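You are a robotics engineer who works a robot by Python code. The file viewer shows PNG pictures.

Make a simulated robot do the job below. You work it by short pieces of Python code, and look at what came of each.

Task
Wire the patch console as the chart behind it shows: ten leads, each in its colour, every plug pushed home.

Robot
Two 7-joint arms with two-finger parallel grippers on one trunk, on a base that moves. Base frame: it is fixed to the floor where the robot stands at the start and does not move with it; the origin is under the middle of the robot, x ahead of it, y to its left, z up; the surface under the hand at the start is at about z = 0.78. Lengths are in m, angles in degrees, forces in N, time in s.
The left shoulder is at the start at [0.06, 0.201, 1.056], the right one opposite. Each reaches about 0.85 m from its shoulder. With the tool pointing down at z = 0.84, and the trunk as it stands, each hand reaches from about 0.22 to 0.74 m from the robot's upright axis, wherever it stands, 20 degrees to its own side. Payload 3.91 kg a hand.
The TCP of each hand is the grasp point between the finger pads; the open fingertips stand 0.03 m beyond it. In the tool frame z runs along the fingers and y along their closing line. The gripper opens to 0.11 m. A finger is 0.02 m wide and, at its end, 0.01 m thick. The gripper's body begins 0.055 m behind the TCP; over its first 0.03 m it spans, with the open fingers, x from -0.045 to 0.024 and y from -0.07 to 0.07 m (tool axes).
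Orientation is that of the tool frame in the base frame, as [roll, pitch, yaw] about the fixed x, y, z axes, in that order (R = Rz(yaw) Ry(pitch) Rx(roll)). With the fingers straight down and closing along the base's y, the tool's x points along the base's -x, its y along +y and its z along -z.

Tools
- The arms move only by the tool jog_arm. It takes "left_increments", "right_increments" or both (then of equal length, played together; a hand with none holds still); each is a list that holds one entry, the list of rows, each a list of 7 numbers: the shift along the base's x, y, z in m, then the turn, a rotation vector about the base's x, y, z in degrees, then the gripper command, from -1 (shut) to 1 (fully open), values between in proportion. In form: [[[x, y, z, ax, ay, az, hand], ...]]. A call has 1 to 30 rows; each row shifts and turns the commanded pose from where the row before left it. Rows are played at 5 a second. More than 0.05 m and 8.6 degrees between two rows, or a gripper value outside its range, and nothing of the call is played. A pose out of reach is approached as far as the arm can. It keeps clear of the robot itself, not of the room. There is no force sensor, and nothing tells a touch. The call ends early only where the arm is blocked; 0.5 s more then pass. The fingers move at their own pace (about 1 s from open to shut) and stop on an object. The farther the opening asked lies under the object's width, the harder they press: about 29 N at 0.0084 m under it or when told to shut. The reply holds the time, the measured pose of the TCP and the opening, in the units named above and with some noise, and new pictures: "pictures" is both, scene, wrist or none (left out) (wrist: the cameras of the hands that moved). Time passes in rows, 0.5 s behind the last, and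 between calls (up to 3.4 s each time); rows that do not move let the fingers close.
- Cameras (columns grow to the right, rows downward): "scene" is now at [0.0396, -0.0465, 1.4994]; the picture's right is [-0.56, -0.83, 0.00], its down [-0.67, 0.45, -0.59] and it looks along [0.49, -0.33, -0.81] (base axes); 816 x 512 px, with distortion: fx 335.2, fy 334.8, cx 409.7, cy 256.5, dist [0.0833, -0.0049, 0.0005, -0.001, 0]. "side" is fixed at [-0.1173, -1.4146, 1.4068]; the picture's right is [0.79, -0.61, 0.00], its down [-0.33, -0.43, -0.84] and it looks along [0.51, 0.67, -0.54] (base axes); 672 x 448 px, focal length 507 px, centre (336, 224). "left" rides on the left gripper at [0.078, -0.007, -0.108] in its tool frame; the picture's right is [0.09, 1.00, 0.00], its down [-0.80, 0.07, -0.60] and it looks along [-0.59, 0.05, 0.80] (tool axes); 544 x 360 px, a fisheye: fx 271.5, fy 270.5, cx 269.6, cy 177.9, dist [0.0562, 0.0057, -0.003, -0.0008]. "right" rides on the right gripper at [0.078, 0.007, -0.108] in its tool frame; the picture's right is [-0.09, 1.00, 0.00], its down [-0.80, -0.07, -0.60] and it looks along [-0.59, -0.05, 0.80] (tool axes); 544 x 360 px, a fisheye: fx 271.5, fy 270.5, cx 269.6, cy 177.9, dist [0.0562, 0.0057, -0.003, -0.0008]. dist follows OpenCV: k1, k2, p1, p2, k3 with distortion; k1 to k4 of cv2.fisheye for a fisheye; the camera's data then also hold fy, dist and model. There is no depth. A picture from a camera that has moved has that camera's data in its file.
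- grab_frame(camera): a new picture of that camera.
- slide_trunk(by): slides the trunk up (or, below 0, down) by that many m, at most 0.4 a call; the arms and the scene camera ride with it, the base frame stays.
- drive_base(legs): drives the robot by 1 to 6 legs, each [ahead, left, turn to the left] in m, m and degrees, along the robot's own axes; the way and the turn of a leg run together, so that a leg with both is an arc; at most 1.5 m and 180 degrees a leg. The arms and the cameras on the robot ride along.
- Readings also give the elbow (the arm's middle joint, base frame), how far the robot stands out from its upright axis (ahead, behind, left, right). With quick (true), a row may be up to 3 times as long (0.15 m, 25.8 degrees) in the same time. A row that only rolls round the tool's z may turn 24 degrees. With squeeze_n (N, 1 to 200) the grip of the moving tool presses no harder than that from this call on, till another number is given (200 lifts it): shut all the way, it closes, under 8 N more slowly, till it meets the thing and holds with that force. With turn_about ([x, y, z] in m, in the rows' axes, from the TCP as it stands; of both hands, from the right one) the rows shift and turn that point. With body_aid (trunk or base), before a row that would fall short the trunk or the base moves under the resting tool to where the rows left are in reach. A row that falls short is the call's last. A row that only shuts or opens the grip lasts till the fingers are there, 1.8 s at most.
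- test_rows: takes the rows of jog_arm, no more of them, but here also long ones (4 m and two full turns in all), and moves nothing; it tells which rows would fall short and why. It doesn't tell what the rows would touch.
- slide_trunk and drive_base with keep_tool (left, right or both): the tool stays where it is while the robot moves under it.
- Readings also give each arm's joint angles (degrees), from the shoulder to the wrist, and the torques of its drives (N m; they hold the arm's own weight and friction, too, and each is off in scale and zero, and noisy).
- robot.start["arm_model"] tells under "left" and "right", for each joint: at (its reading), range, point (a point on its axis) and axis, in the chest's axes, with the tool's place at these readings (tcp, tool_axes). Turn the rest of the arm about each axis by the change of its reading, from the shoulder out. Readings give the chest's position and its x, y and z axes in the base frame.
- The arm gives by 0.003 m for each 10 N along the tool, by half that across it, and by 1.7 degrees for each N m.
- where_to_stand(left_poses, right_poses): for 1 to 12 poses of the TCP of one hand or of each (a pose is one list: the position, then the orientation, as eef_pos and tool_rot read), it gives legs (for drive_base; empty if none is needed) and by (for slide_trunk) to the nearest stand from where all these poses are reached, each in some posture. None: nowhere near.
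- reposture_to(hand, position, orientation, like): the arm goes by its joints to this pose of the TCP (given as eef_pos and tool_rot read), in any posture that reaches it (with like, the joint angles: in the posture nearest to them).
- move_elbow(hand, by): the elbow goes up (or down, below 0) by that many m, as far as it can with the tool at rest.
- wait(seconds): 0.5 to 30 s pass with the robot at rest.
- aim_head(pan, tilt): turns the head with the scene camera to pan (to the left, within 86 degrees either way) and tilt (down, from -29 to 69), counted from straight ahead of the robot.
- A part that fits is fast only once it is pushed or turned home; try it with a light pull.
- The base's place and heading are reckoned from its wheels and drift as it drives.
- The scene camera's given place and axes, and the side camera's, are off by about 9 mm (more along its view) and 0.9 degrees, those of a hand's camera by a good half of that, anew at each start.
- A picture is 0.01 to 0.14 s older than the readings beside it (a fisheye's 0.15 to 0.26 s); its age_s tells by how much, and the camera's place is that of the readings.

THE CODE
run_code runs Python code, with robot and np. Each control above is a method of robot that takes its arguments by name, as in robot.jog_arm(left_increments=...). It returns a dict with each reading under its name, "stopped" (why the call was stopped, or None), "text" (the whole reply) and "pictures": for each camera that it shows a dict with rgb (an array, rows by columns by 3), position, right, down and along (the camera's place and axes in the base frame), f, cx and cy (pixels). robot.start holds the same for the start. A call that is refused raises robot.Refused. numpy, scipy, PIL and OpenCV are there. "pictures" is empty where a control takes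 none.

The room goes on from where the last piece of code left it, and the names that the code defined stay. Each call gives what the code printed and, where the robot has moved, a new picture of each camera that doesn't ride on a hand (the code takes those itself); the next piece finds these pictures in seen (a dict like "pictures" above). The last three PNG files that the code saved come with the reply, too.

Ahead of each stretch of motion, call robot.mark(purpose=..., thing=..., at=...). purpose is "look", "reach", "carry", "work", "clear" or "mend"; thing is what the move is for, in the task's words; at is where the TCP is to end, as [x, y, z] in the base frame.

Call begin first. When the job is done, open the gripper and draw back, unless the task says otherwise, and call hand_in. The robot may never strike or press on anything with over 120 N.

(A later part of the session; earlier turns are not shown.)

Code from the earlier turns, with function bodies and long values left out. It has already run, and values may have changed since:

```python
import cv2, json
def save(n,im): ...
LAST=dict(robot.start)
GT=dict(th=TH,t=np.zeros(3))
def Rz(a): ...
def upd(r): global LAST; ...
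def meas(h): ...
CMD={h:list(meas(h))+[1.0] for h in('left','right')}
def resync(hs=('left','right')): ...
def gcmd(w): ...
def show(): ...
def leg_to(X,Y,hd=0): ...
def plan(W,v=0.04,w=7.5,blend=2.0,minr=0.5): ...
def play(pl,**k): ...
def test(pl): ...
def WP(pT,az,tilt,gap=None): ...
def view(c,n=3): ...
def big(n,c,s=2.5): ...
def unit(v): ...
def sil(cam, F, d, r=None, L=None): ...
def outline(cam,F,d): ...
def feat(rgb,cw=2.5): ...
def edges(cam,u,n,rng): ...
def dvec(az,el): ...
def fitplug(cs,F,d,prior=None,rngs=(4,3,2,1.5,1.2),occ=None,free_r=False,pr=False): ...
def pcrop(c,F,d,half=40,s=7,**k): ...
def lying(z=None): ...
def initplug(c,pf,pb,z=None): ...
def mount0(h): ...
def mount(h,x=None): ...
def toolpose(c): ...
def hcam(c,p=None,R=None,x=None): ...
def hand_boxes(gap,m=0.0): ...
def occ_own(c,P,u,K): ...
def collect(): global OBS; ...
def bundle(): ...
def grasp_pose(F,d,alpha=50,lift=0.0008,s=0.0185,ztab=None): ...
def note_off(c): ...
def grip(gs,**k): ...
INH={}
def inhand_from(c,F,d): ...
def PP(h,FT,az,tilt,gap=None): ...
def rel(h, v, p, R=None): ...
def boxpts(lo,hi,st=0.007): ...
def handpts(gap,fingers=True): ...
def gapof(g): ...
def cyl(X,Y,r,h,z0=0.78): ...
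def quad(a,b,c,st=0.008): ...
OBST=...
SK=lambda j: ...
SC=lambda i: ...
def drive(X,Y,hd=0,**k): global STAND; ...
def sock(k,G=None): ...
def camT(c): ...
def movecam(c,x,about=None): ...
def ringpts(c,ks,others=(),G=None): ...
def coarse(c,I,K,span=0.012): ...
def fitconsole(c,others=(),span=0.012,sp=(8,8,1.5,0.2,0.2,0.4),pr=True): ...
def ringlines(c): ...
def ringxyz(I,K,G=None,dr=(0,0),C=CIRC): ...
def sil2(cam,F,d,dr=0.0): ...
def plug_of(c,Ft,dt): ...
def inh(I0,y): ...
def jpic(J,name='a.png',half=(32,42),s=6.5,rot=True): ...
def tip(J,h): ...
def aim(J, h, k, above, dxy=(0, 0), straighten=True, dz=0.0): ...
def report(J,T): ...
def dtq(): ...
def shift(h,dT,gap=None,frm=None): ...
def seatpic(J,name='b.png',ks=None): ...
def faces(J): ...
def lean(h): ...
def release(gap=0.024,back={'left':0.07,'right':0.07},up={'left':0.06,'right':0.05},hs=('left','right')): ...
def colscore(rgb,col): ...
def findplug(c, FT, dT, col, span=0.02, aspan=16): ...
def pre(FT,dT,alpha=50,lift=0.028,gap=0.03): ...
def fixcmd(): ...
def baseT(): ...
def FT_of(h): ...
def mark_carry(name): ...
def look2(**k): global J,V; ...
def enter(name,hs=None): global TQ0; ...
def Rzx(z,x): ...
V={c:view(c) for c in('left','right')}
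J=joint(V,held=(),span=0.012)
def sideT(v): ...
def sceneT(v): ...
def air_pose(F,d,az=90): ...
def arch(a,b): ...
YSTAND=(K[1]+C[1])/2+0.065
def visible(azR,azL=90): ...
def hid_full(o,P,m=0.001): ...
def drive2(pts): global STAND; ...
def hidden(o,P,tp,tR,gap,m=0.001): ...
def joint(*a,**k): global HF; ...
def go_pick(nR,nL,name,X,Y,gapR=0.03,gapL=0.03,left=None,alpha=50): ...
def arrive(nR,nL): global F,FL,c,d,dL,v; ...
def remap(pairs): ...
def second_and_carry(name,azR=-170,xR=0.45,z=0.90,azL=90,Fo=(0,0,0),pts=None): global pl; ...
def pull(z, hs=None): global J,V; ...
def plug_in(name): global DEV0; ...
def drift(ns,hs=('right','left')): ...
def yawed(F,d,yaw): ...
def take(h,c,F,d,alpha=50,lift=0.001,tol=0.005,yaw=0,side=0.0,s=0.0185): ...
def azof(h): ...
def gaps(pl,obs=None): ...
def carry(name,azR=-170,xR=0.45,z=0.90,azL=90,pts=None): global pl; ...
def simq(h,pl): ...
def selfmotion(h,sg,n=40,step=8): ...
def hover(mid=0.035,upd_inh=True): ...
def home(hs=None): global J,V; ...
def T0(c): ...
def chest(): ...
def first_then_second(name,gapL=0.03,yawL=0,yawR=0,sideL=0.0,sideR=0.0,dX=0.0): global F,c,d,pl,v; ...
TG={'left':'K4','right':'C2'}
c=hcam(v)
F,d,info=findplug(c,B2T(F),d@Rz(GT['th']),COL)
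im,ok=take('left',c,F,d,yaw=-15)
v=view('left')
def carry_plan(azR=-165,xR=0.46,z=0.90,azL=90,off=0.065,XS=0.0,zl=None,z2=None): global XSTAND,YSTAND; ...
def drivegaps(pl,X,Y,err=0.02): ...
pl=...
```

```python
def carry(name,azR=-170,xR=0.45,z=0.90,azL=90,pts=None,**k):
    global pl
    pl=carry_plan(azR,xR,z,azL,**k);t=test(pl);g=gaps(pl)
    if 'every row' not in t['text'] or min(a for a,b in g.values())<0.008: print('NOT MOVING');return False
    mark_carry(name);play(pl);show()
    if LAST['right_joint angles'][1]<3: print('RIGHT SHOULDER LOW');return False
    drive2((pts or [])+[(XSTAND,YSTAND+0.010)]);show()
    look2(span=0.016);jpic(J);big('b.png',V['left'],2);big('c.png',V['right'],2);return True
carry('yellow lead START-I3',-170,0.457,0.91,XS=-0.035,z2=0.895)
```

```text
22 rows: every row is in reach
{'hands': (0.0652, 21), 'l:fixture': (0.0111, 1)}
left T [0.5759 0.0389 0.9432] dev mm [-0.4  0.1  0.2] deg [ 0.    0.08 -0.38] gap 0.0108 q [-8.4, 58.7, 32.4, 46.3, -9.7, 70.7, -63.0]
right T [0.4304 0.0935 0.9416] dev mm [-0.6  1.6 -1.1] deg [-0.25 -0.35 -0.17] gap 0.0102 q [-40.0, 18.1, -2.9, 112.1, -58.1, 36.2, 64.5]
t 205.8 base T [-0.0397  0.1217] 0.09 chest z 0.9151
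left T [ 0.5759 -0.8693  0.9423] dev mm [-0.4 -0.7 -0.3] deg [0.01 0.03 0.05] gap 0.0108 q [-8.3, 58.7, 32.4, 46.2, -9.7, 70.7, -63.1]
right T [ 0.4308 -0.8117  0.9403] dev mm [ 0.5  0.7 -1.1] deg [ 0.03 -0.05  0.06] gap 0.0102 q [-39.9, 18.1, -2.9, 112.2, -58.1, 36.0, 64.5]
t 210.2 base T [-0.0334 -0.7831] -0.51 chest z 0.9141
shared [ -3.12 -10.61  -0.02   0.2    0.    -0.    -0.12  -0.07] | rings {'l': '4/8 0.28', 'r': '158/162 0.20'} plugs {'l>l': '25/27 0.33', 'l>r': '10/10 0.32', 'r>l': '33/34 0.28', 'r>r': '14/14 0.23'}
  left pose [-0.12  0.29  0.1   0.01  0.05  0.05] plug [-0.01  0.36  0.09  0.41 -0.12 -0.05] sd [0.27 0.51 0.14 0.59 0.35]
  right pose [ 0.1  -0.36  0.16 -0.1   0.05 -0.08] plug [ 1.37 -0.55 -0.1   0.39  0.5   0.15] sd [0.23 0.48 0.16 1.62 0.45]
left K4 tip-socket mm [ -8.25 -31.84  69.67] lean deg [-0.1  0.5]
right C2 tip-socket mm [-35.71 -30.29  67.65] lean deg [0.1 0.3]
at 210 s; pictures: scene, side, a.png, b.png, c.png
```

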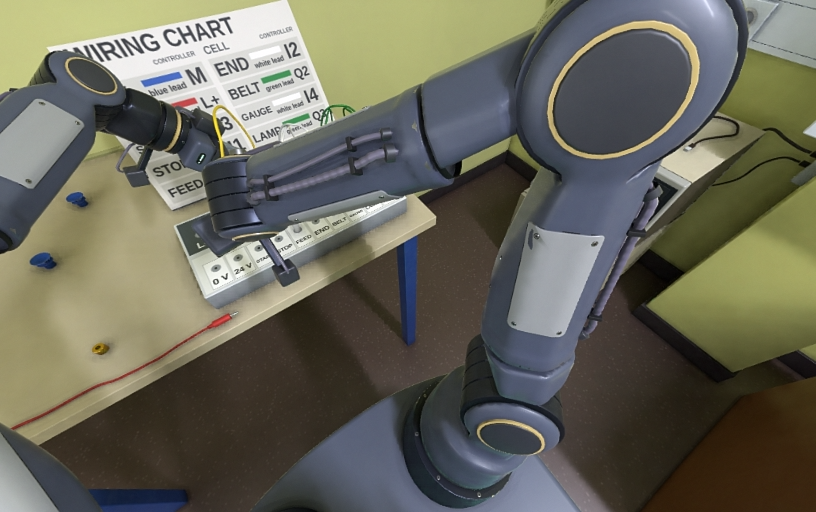

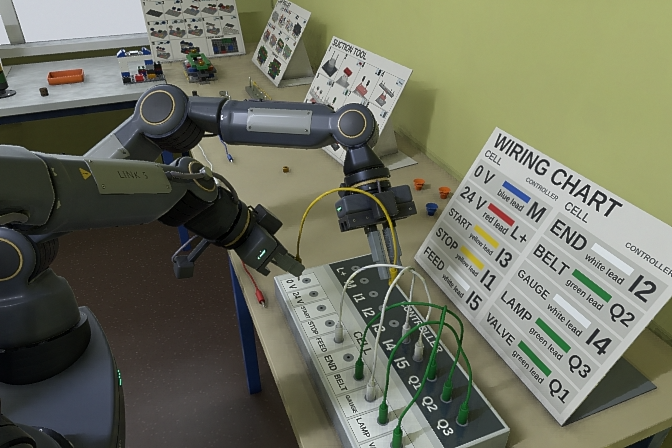

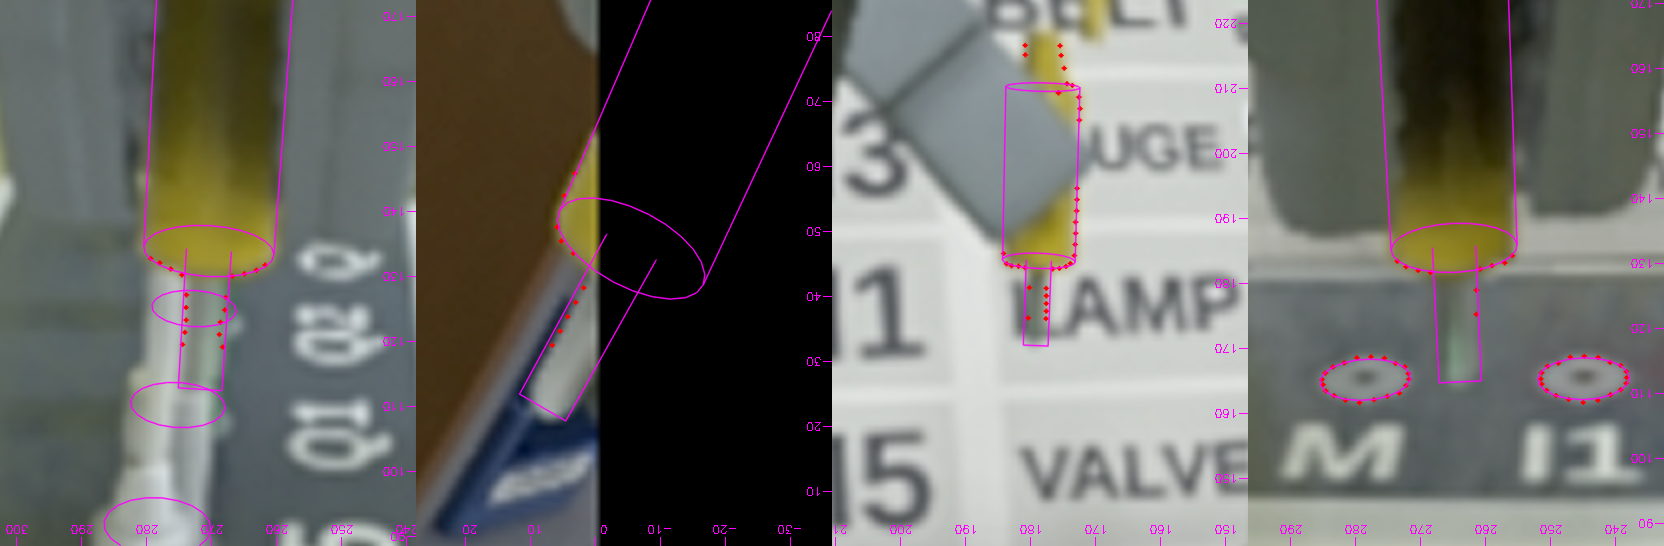

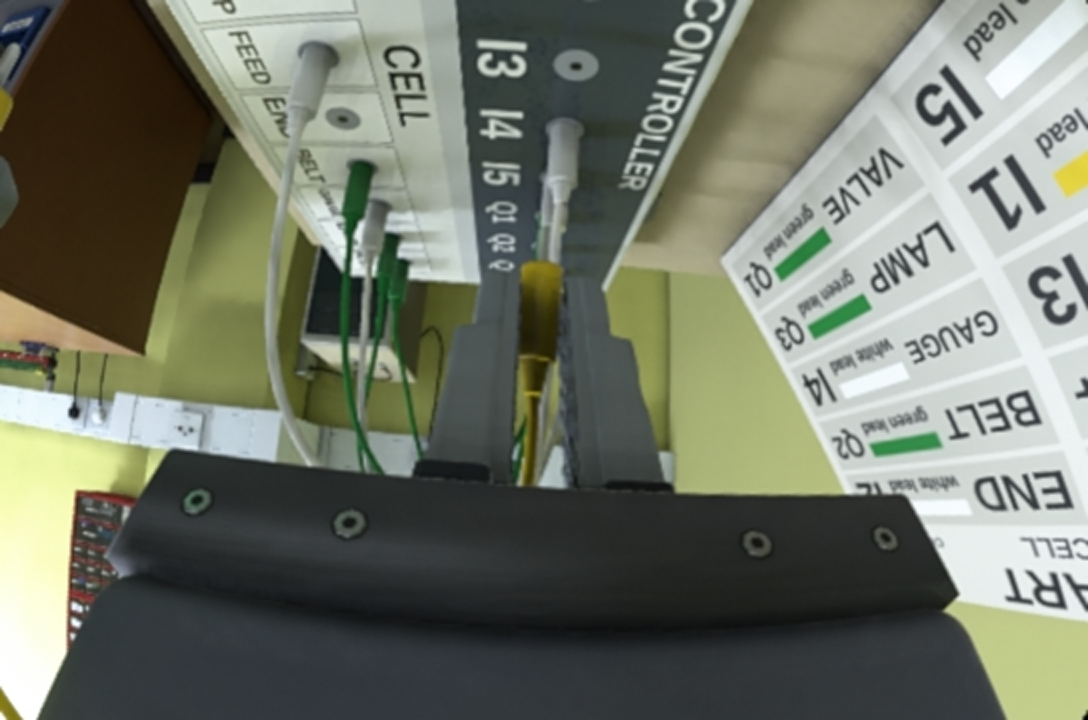

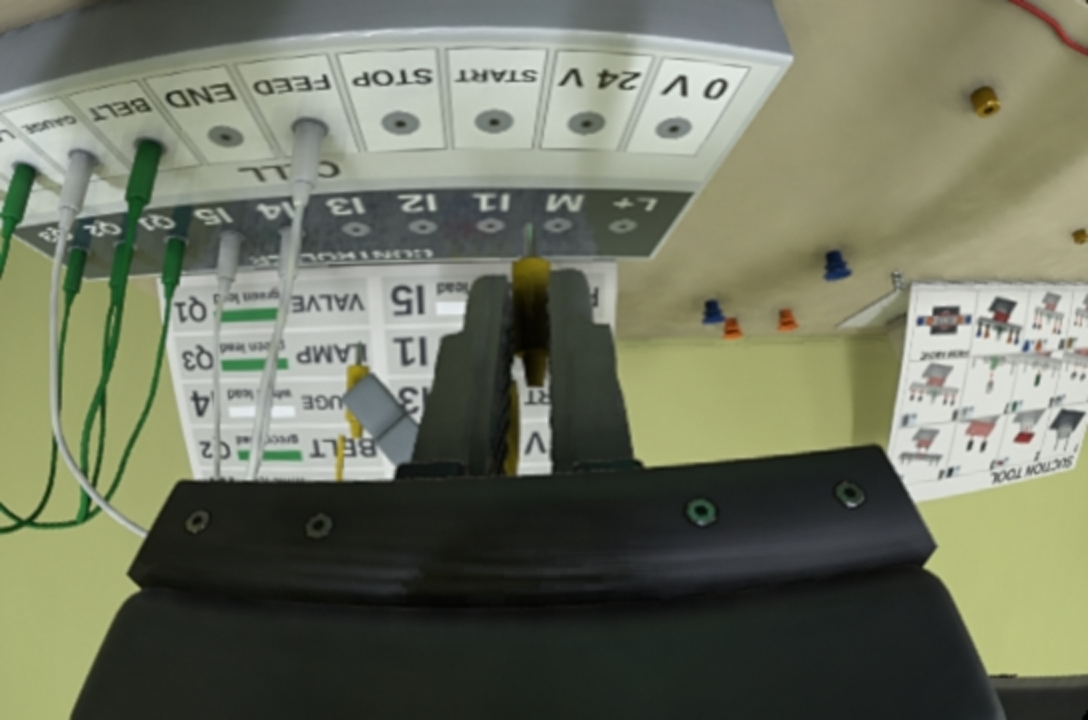

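```python
hover()
```

```text
{'hands': (0.0423, 7), 'l:a4': (0.0168, 0), 'l:a5': (0.0054, 0), 'r:a4': (0.0153, 7), 'l:console': (0.0202, 7), 'r:console': (0.0211, 7)}
left T [ 0.5824 -0.8449  0.8754] dev mm [ 1.1  2.1 -0.3] deg [ 0.15 -0.14 -0.09] gap 0.0108 q [-1.3, 60.3, 32.4, 54.0, -9.5, 63.4, -69.3]
right T [ 0.4645 -0.7919  0.8765] dev mm [ 1.5  0.6 -0.3] deg [ 0.11 -0.03 -0.07] gap 0.0102 q [-41.6, 31.7, -8.5, 108.9, -69.1, 27.5, 77.9]
t 212.8 base T [-0.0365 -0.793 ] -0.53 chest z 0.9143
shared [-0.16 -5.91  0.18  0.15  0.   -0.   -0.09  0.02] | rings {'l': '92/93 0.16', 'r': '101/105 0.22'} plugs {'l>l': '19/23 0.34', 'l>r': '36/44 0.28', 'r>l': '37/38 0.30', 'r>r': '23/23 0.32'}
  left pose [ 0.2  -0.58  0.07 -0.15 -0.09  0.18] plug [ 0.29 -0.61 -0.01  0.53  0.11  0.01] sd [0.15 0.26 0.2  0.52 0.42]
  right pose [-0.21  0.54  0.13  0.02 -0.01 -0.13] plug [0.32 0.02 0.11 0.57 0.39 0.05] sd [0.13 0.26 0.12 0.71 0.36]
left K4 tip-socket mm [ 0.66 -4.85  2.89] lean deg [0.4 0.5]
right C2 tip-socket mm [-0.45 -4.47  2.79] lean deg [-0.6  0.5]
at 213 s; pictures: scene, side, a.png
```

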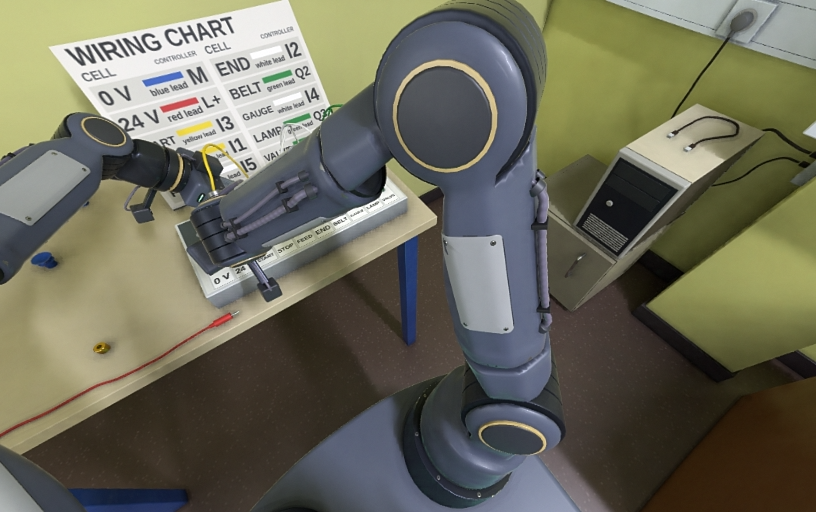

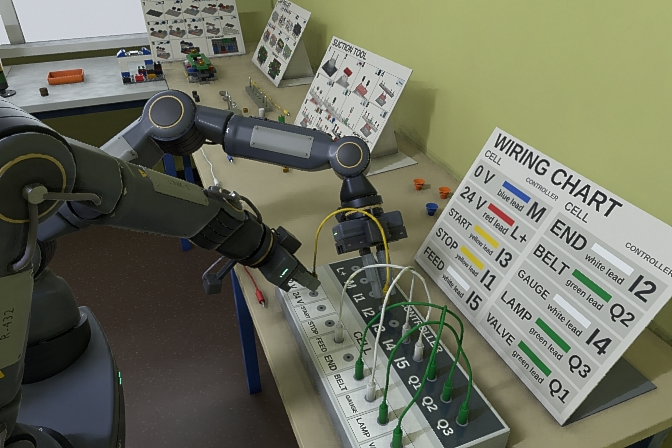

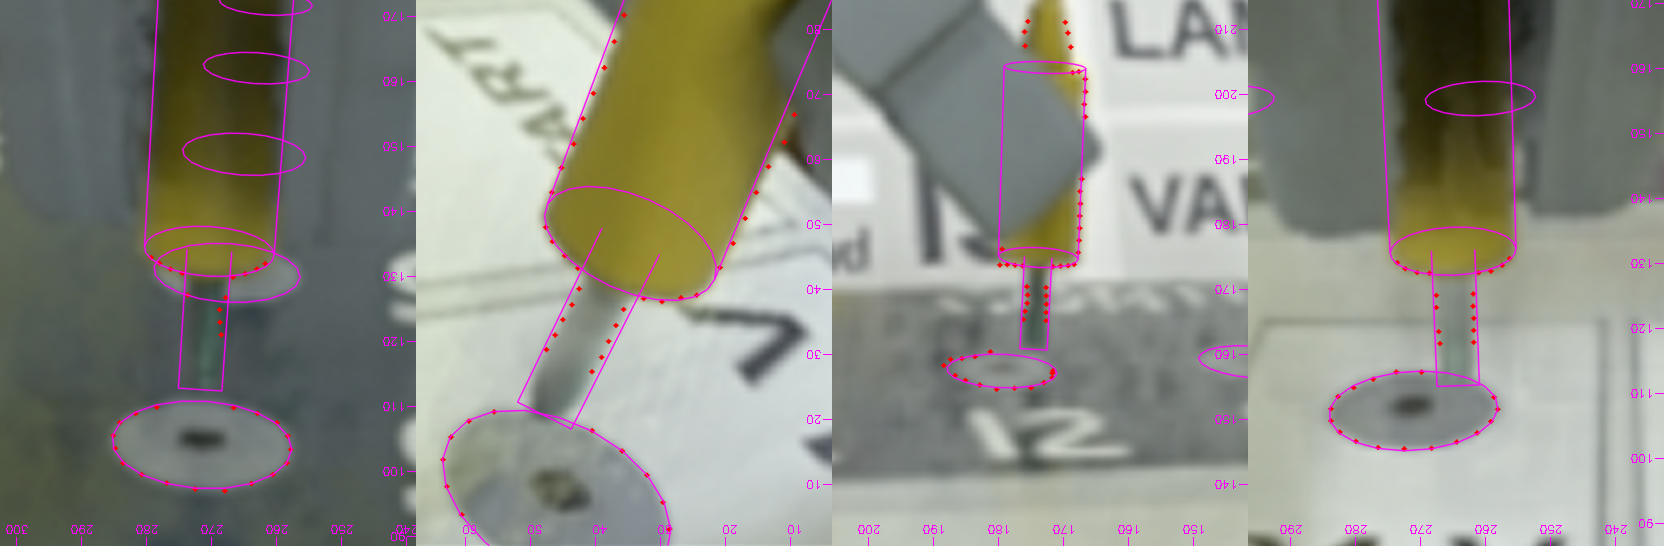

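```python
look2(span=0.003);jpic(J);show()
```

```text
shared [ 0.01 -0.01 -0.01  0.14  0.   -0.   -0.09  0.02] | rings {'l': '93/93 0.16', 'r': '102/107 0.22'} plugs {'l>l': '19/22 0.36', 'l>r': '38/44 0.32', 'r>l': '37/38 0.30', 'r>r': '22/22 0.32'}
  left pose [ 0.2  -0.57  0.07 -0.16 -0.08  0.18] plug [ 0.3  -0.65  0.04  0.53  0.1   0.01] sd [0.15 0.26 0.19 0.52 0.41]
  right pose [-0.2   0.57  0.11  0.   -0.02 -0.15] plug [0.31 0.06 0.11 0.6  0.46 0.05] sd [0.12 0.26 0.12 0.69 0.34]
left K4 tip-socket mm [ 0.71 -4.89  2.88] lean deg [0.3 0.5]
right C2 tip-socket mm [-0.47 -4.46  2.78] lean deg [-0.6  0.5]
left T [ 0.5823 -0.8507  0.8754] dev mm [ 1.1  2.1 -0.3] deg [ 0.15 -0.14 -0.09] gap 0.0108 q [-1.3, 60.3, 32.4, 54.0, -9.5, 63.4, -69.3]
right T [ 0.4643 -0.798   0.8765] dev mm [ 1.5  0.6 -0.3] deg [ 0.11 -0.03 -0.07] gap 0.0102 q [-41.6, 31.7, -8.5, 108.9, -69.1, 27.5, 77.9]
t 212.8 base T [-0.0367 -0.8006] -0.36 chest z 0.9143
at 213 s; pictures: a.png
```

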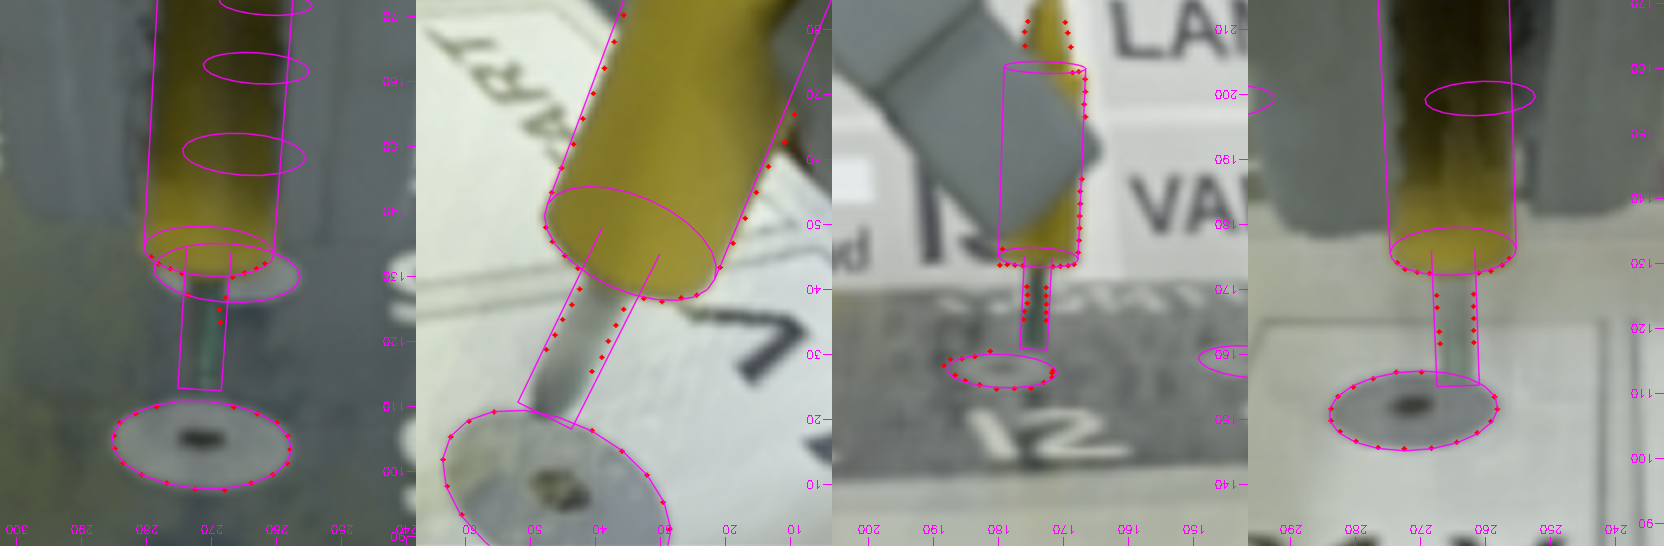

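```python
def rot180(v,name,s=2):
    im=cv2.resize(v['rgb'],None,fx=s,fy=s,interpolation=cv2.INTER_CUBIC)
    cc=camT(v) if False else None
    save(name,np.ascontiguousarray(im[::-1,::-1]))
rot180(V['left'],'b.png');rot180(V['right'],'c.png')
```

```text
at 213 s; pictures: b.png, c.png
```

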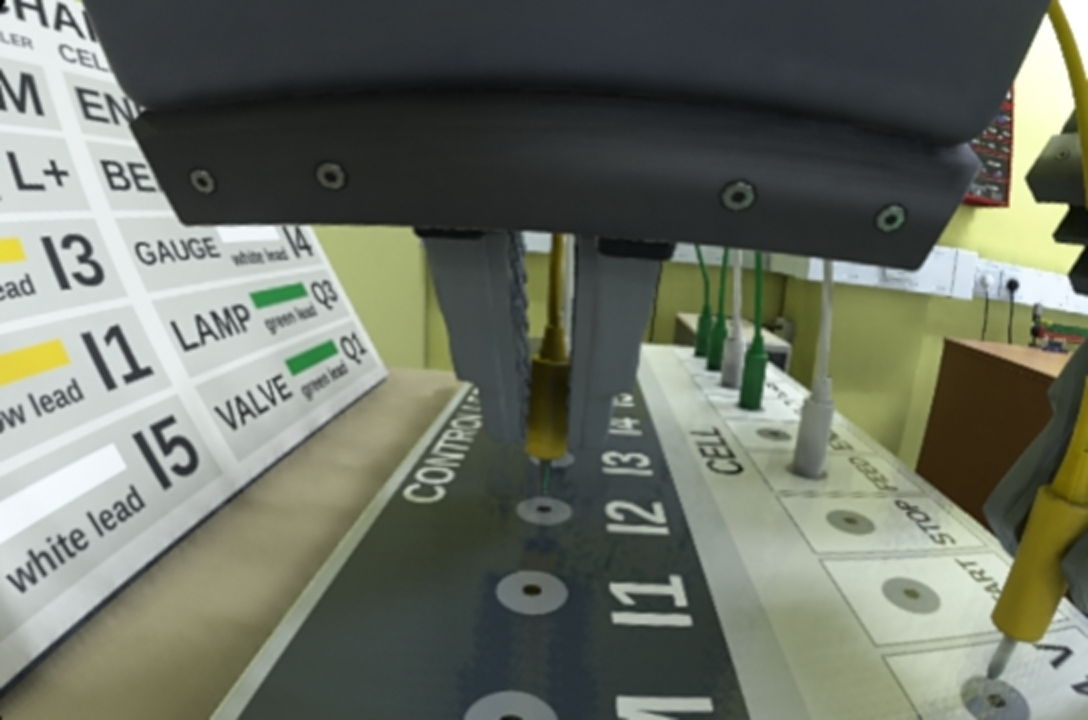

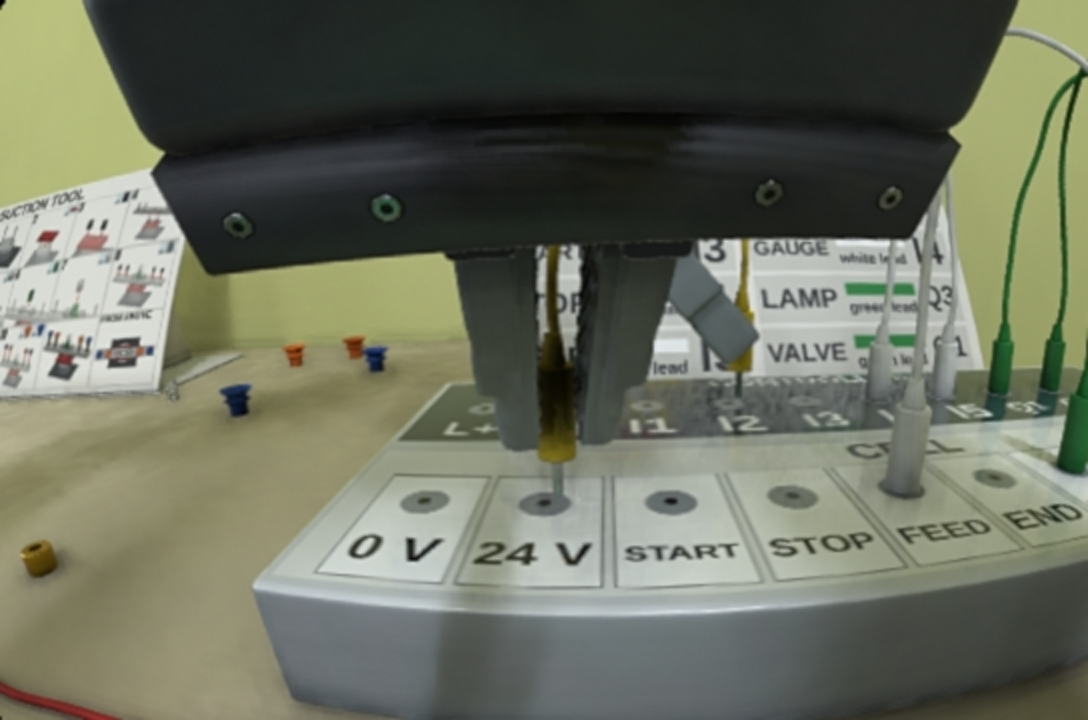

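```python
GT['t']=GT['t']-Rz(GT['th'])@np.array([0,0.03897,0])
look2(span=0.003)
W={h:[aim(J,h,TG[h],0.007,dxy=(0,0.018),straighten=False),aim(J,h,TG[h],0.003,straighten=False)] for h in TG}
pl=plan(W,v=0.012,blend=2);g=gaps(pl)
if min(a for a,b in g.values())>0.004 and all(0.028<(tip(J,h)-sock(TG[h]))[1]<0.04 for h in TG):
    mark_carry('yellow lead START-I3');play(pl);look2(span=0.003);jpic(J);rot180(V['left'],'b.png');rot180(V['right'],'c.png')
```

```text
shared [ 0.09  0.03 -0.    0.12  0.   -0.   -0.12  0.01] | rings {'l': '117/118 0.13', 'r': '141/142 0.19'} plugs {'l>l': '19/21 0.37', 'l>r': '36/45 0.26', 'r>l': '37/38 0.29', 'r>r': '24/24 0.32'}
  left pose [ 0.12 -0.58  0.09 -0.18 -0.07  0.18] plug [ 0.28 -0.57 -0.01  0.53  0.13 -0.  ] sd [0.15 0.24 0.19 0.51 0.42]
  right pose [-0.12  0.58  0.07 -0.02  0.01 -0.14] plug [0.23 0.17 0.13 0.53 0.49 0.04] sd [0.12 0.25 0.11 0.66 0.33]
left K4 tip-socket mm [ 0.67 34.14  2.91] lean deg [0.4 0.5]
right C2 tip-socket mm [-0.42 34.55  2.79] lean deg [-0.6  0.5]
{'hands': (0.0413, 4), 'l:console': (0.0202, 4), 'r:console': (0.0213, 4), 'r:a4': (0.014, 4), 'l:a4': (0.0348, 4), 'l:a5': (0.0332, 4)}
shared [ 0.08 -0.18 -0.02  0.16  0.   -0.   -0.11  0.03] | rings {'l': '103/103 0.14', 'r': '145/145 0.17'} plugs {'l>l': '20/21 0.33', 'l>r': '39/45 0.33', 'r>l': '34/36 0.27', 'r>r': '23/24 0.32'}
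  left pose [ 0.02  0.42  0.46 -0.2  -0.01  0.17] plug [ 0.29 -0.51  0.1   0.39  0.18  0.03] sd [0.14 0.22 0.2  0.49 0.39]
  right pose [-0.02 -0.43 -0.25 -0.13 -0.04 -0.2 ] plug [0.2  0.21 0.16 0.54 0.49 0.04] sd [0.1  0.21 0.11 0.64 0.33]
left K4 tip-socket mm [-0.14 -0.55  3.04] lean deg [0.4 0.4]
right C2 tip-socket mm [-0.21 -1.41  3.07] lean deg [-0.5  0.5]
at 215 s; pictures: scene, side, a.png, b.png, c.png
```

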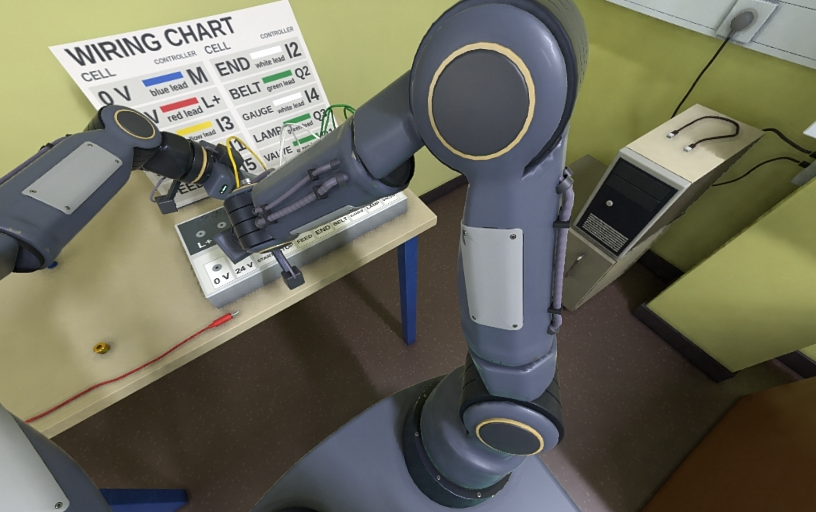

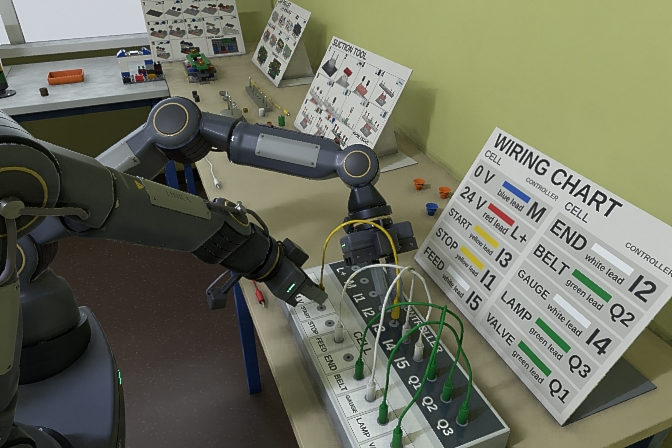

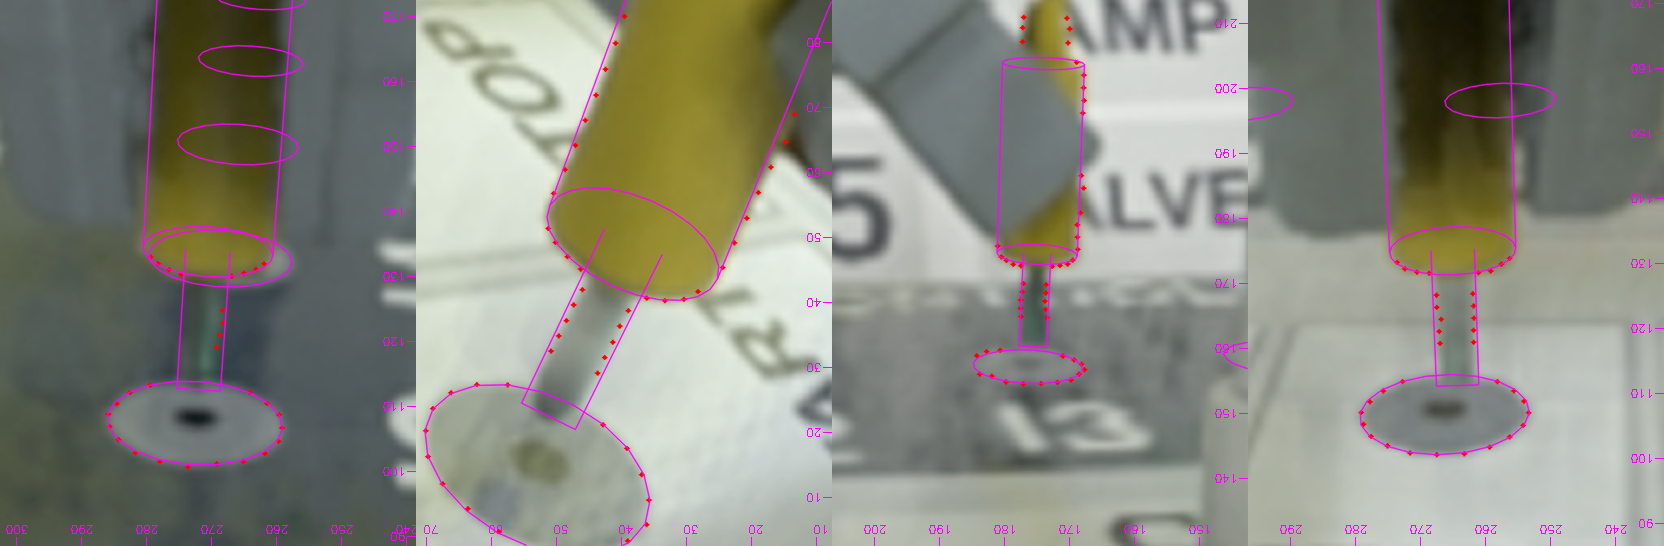

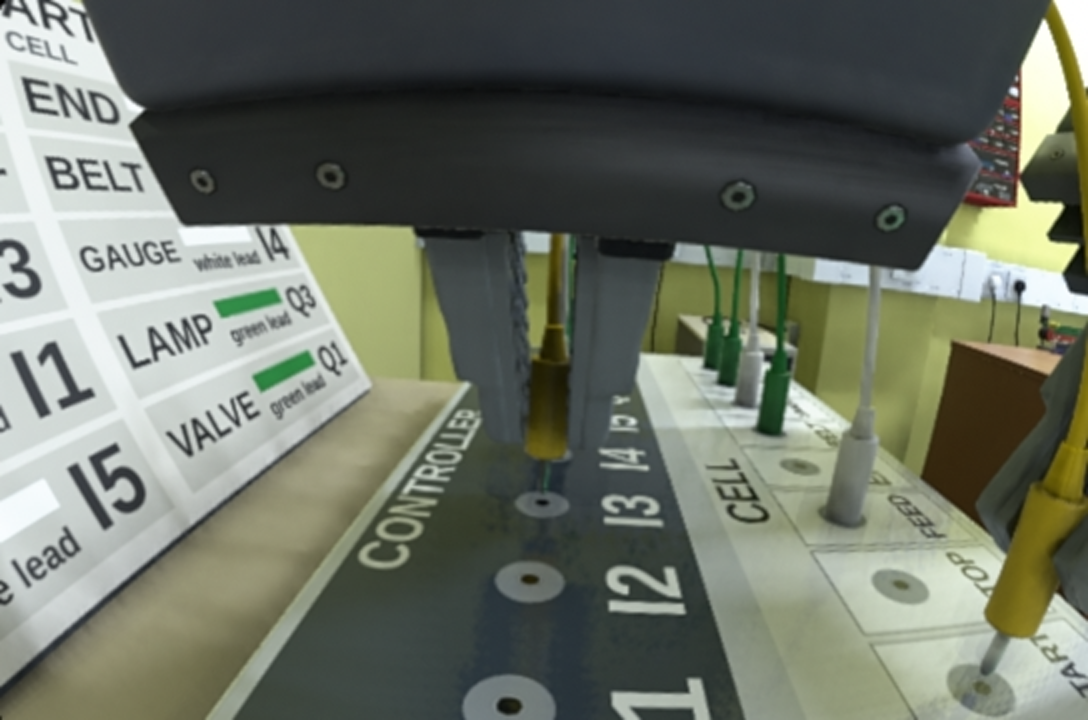

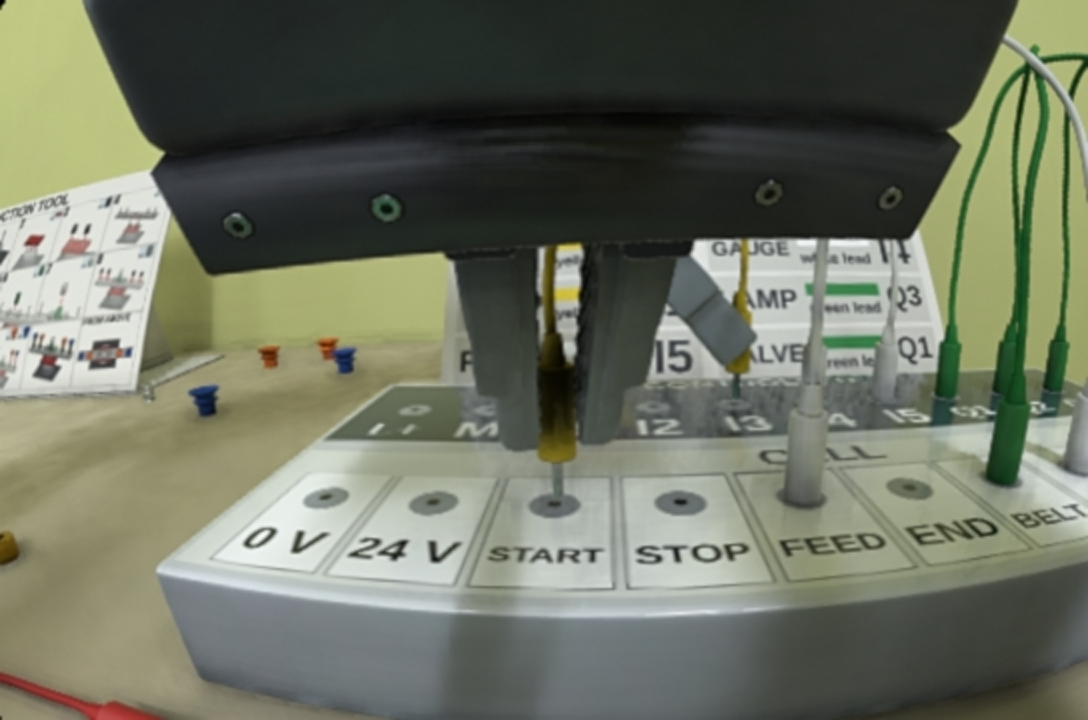

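```python
plug_in('yellow lead START-I3')
```

```text
left dtq [-0.1   2.41  0.01  0.76  0.06  0.06 -0.1 ]
right dtq [-0.07  1.02 -0.87  0.3  -0.06 -0.08  0.04]
left K4 tip-socket mm [-0.16  0.14 -3.36] lean deg [0.5 0.7]
right C2 tip-socket mm [-0.1   0.08 -3.16] lean deg [-0.5  0.9]
entered True
left dtq [ 1.21  7.87 -2.38  3.03 -0.93  0.33 -0.11]
right dtq [ 0.72  6.84 -1.12  4.63  0.69 -0.27  0.06]
left K4 face-socket mm [-0.09  0.11  0.17]
right C2 face-socket mm [ 0.02 -0.12  0.11]
left dtq [-1.18 -2.1   1.23 -0.52  0.3  -0.5  -0.02]
right dtq [ 0.17 -2.51 -0.51 -1.81 -0.27  0.14  0.  ]
left K4 face-socket mm [0.01 0.09 0.17]
right C2 face-socket mm [ 0.13 -0.1   0.11]
at 219 s; pictures: scene, side, a.png, c.png, b.png
```

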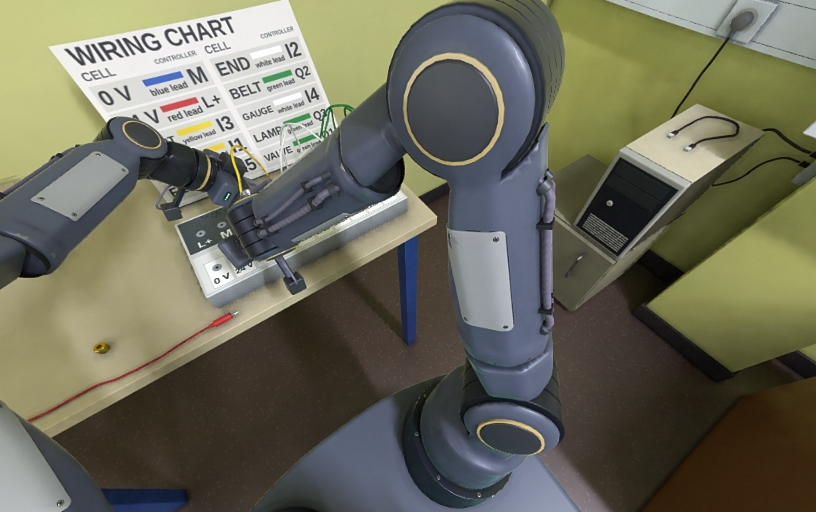

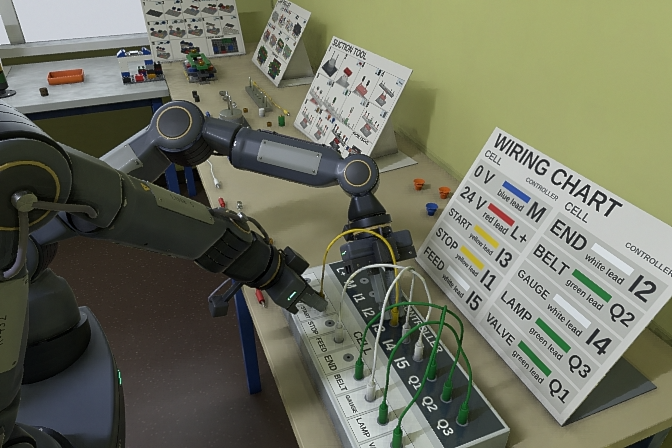

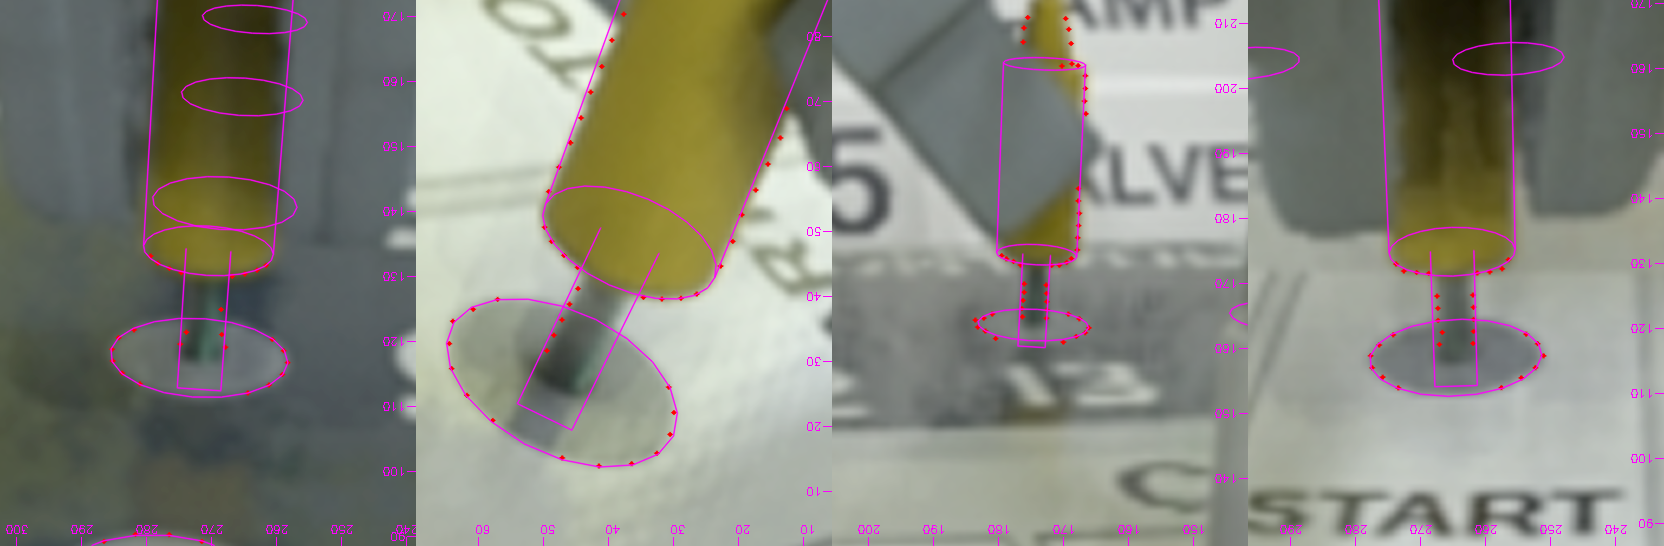

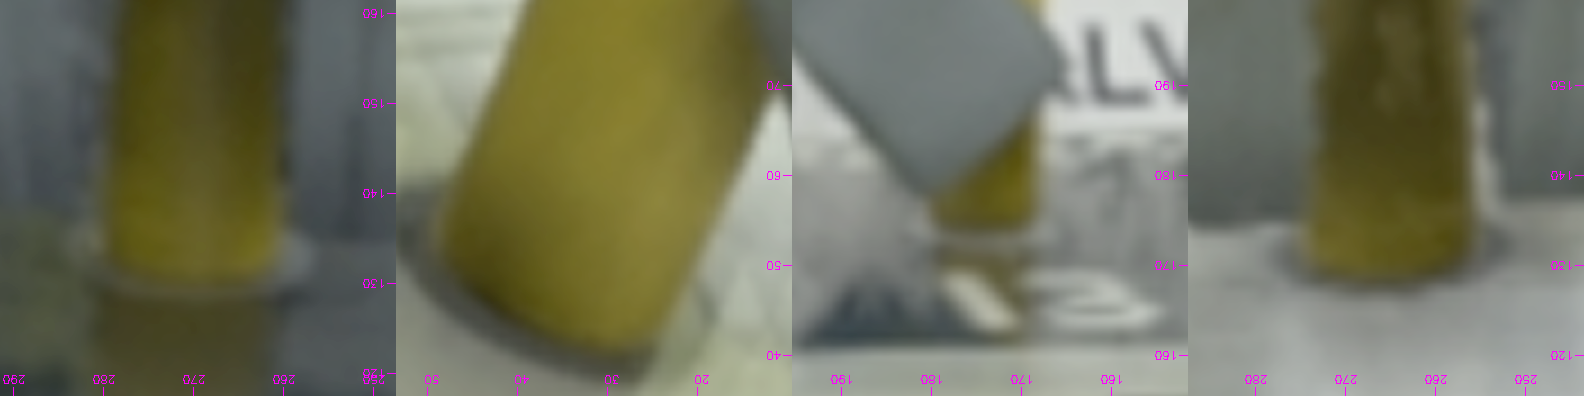

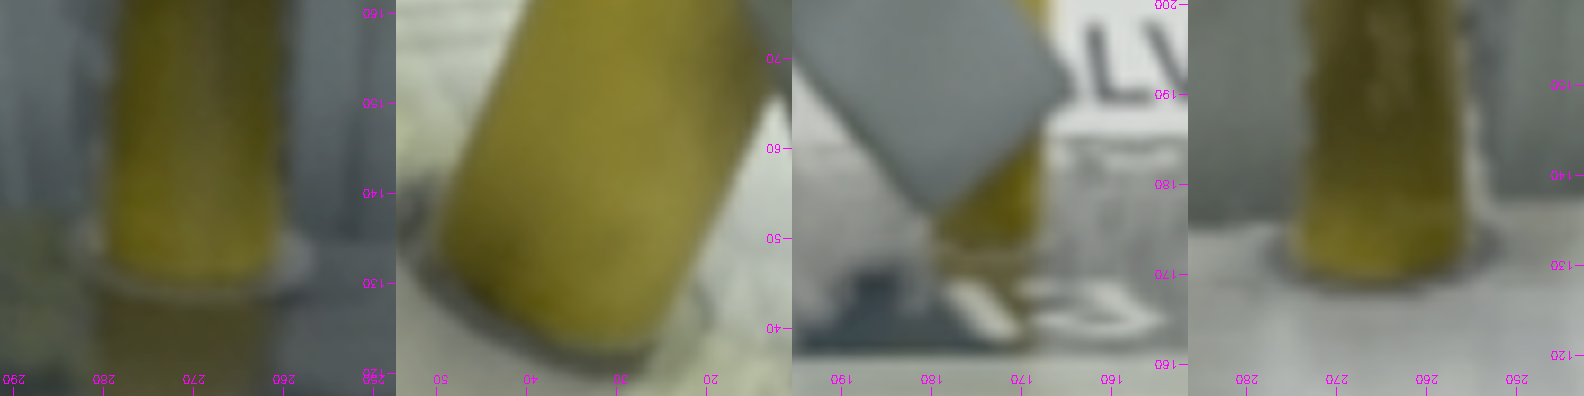

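```python
release(gap=0.024);OBST['a6']=arch('K4','C2');show()
COL='white'
V={c:view(c) for c in('left','right')};rot180(V['left'],'b.png');rot180(V['right'],'c.png')
drivegaps((None,{}),-0.06,-0.02)
```

```text
left T [ 0.5811 -0.7746  0.9207] dev mm [-0.5  3.1 -0. ] deg [-0.14  0.02 -0.12] gap 0.0237 q [0.7, 55.8, 33.2, 52.3, -8.0, 70.0, -70.0]
right T [ 0.3958 -0.8039  0.9105] dev mm [ 1.   0.4 -0.4] deg [ 0.    0.16 -0.03] gap 0.0242 q [-44.1, 15.8, -7.6, 121.6, -65.6, 32.0, 74.2]
t 221.2 base T [-0.0362 -0.7624] -0.33 chest z 0.9142
way {'hands': (0.1224, 0), 'l:a6': (0.029, 0)}
landing {'hands': (0.1224, 0)}
at 221 s; pictures: scene, side, b.png, c.png
```

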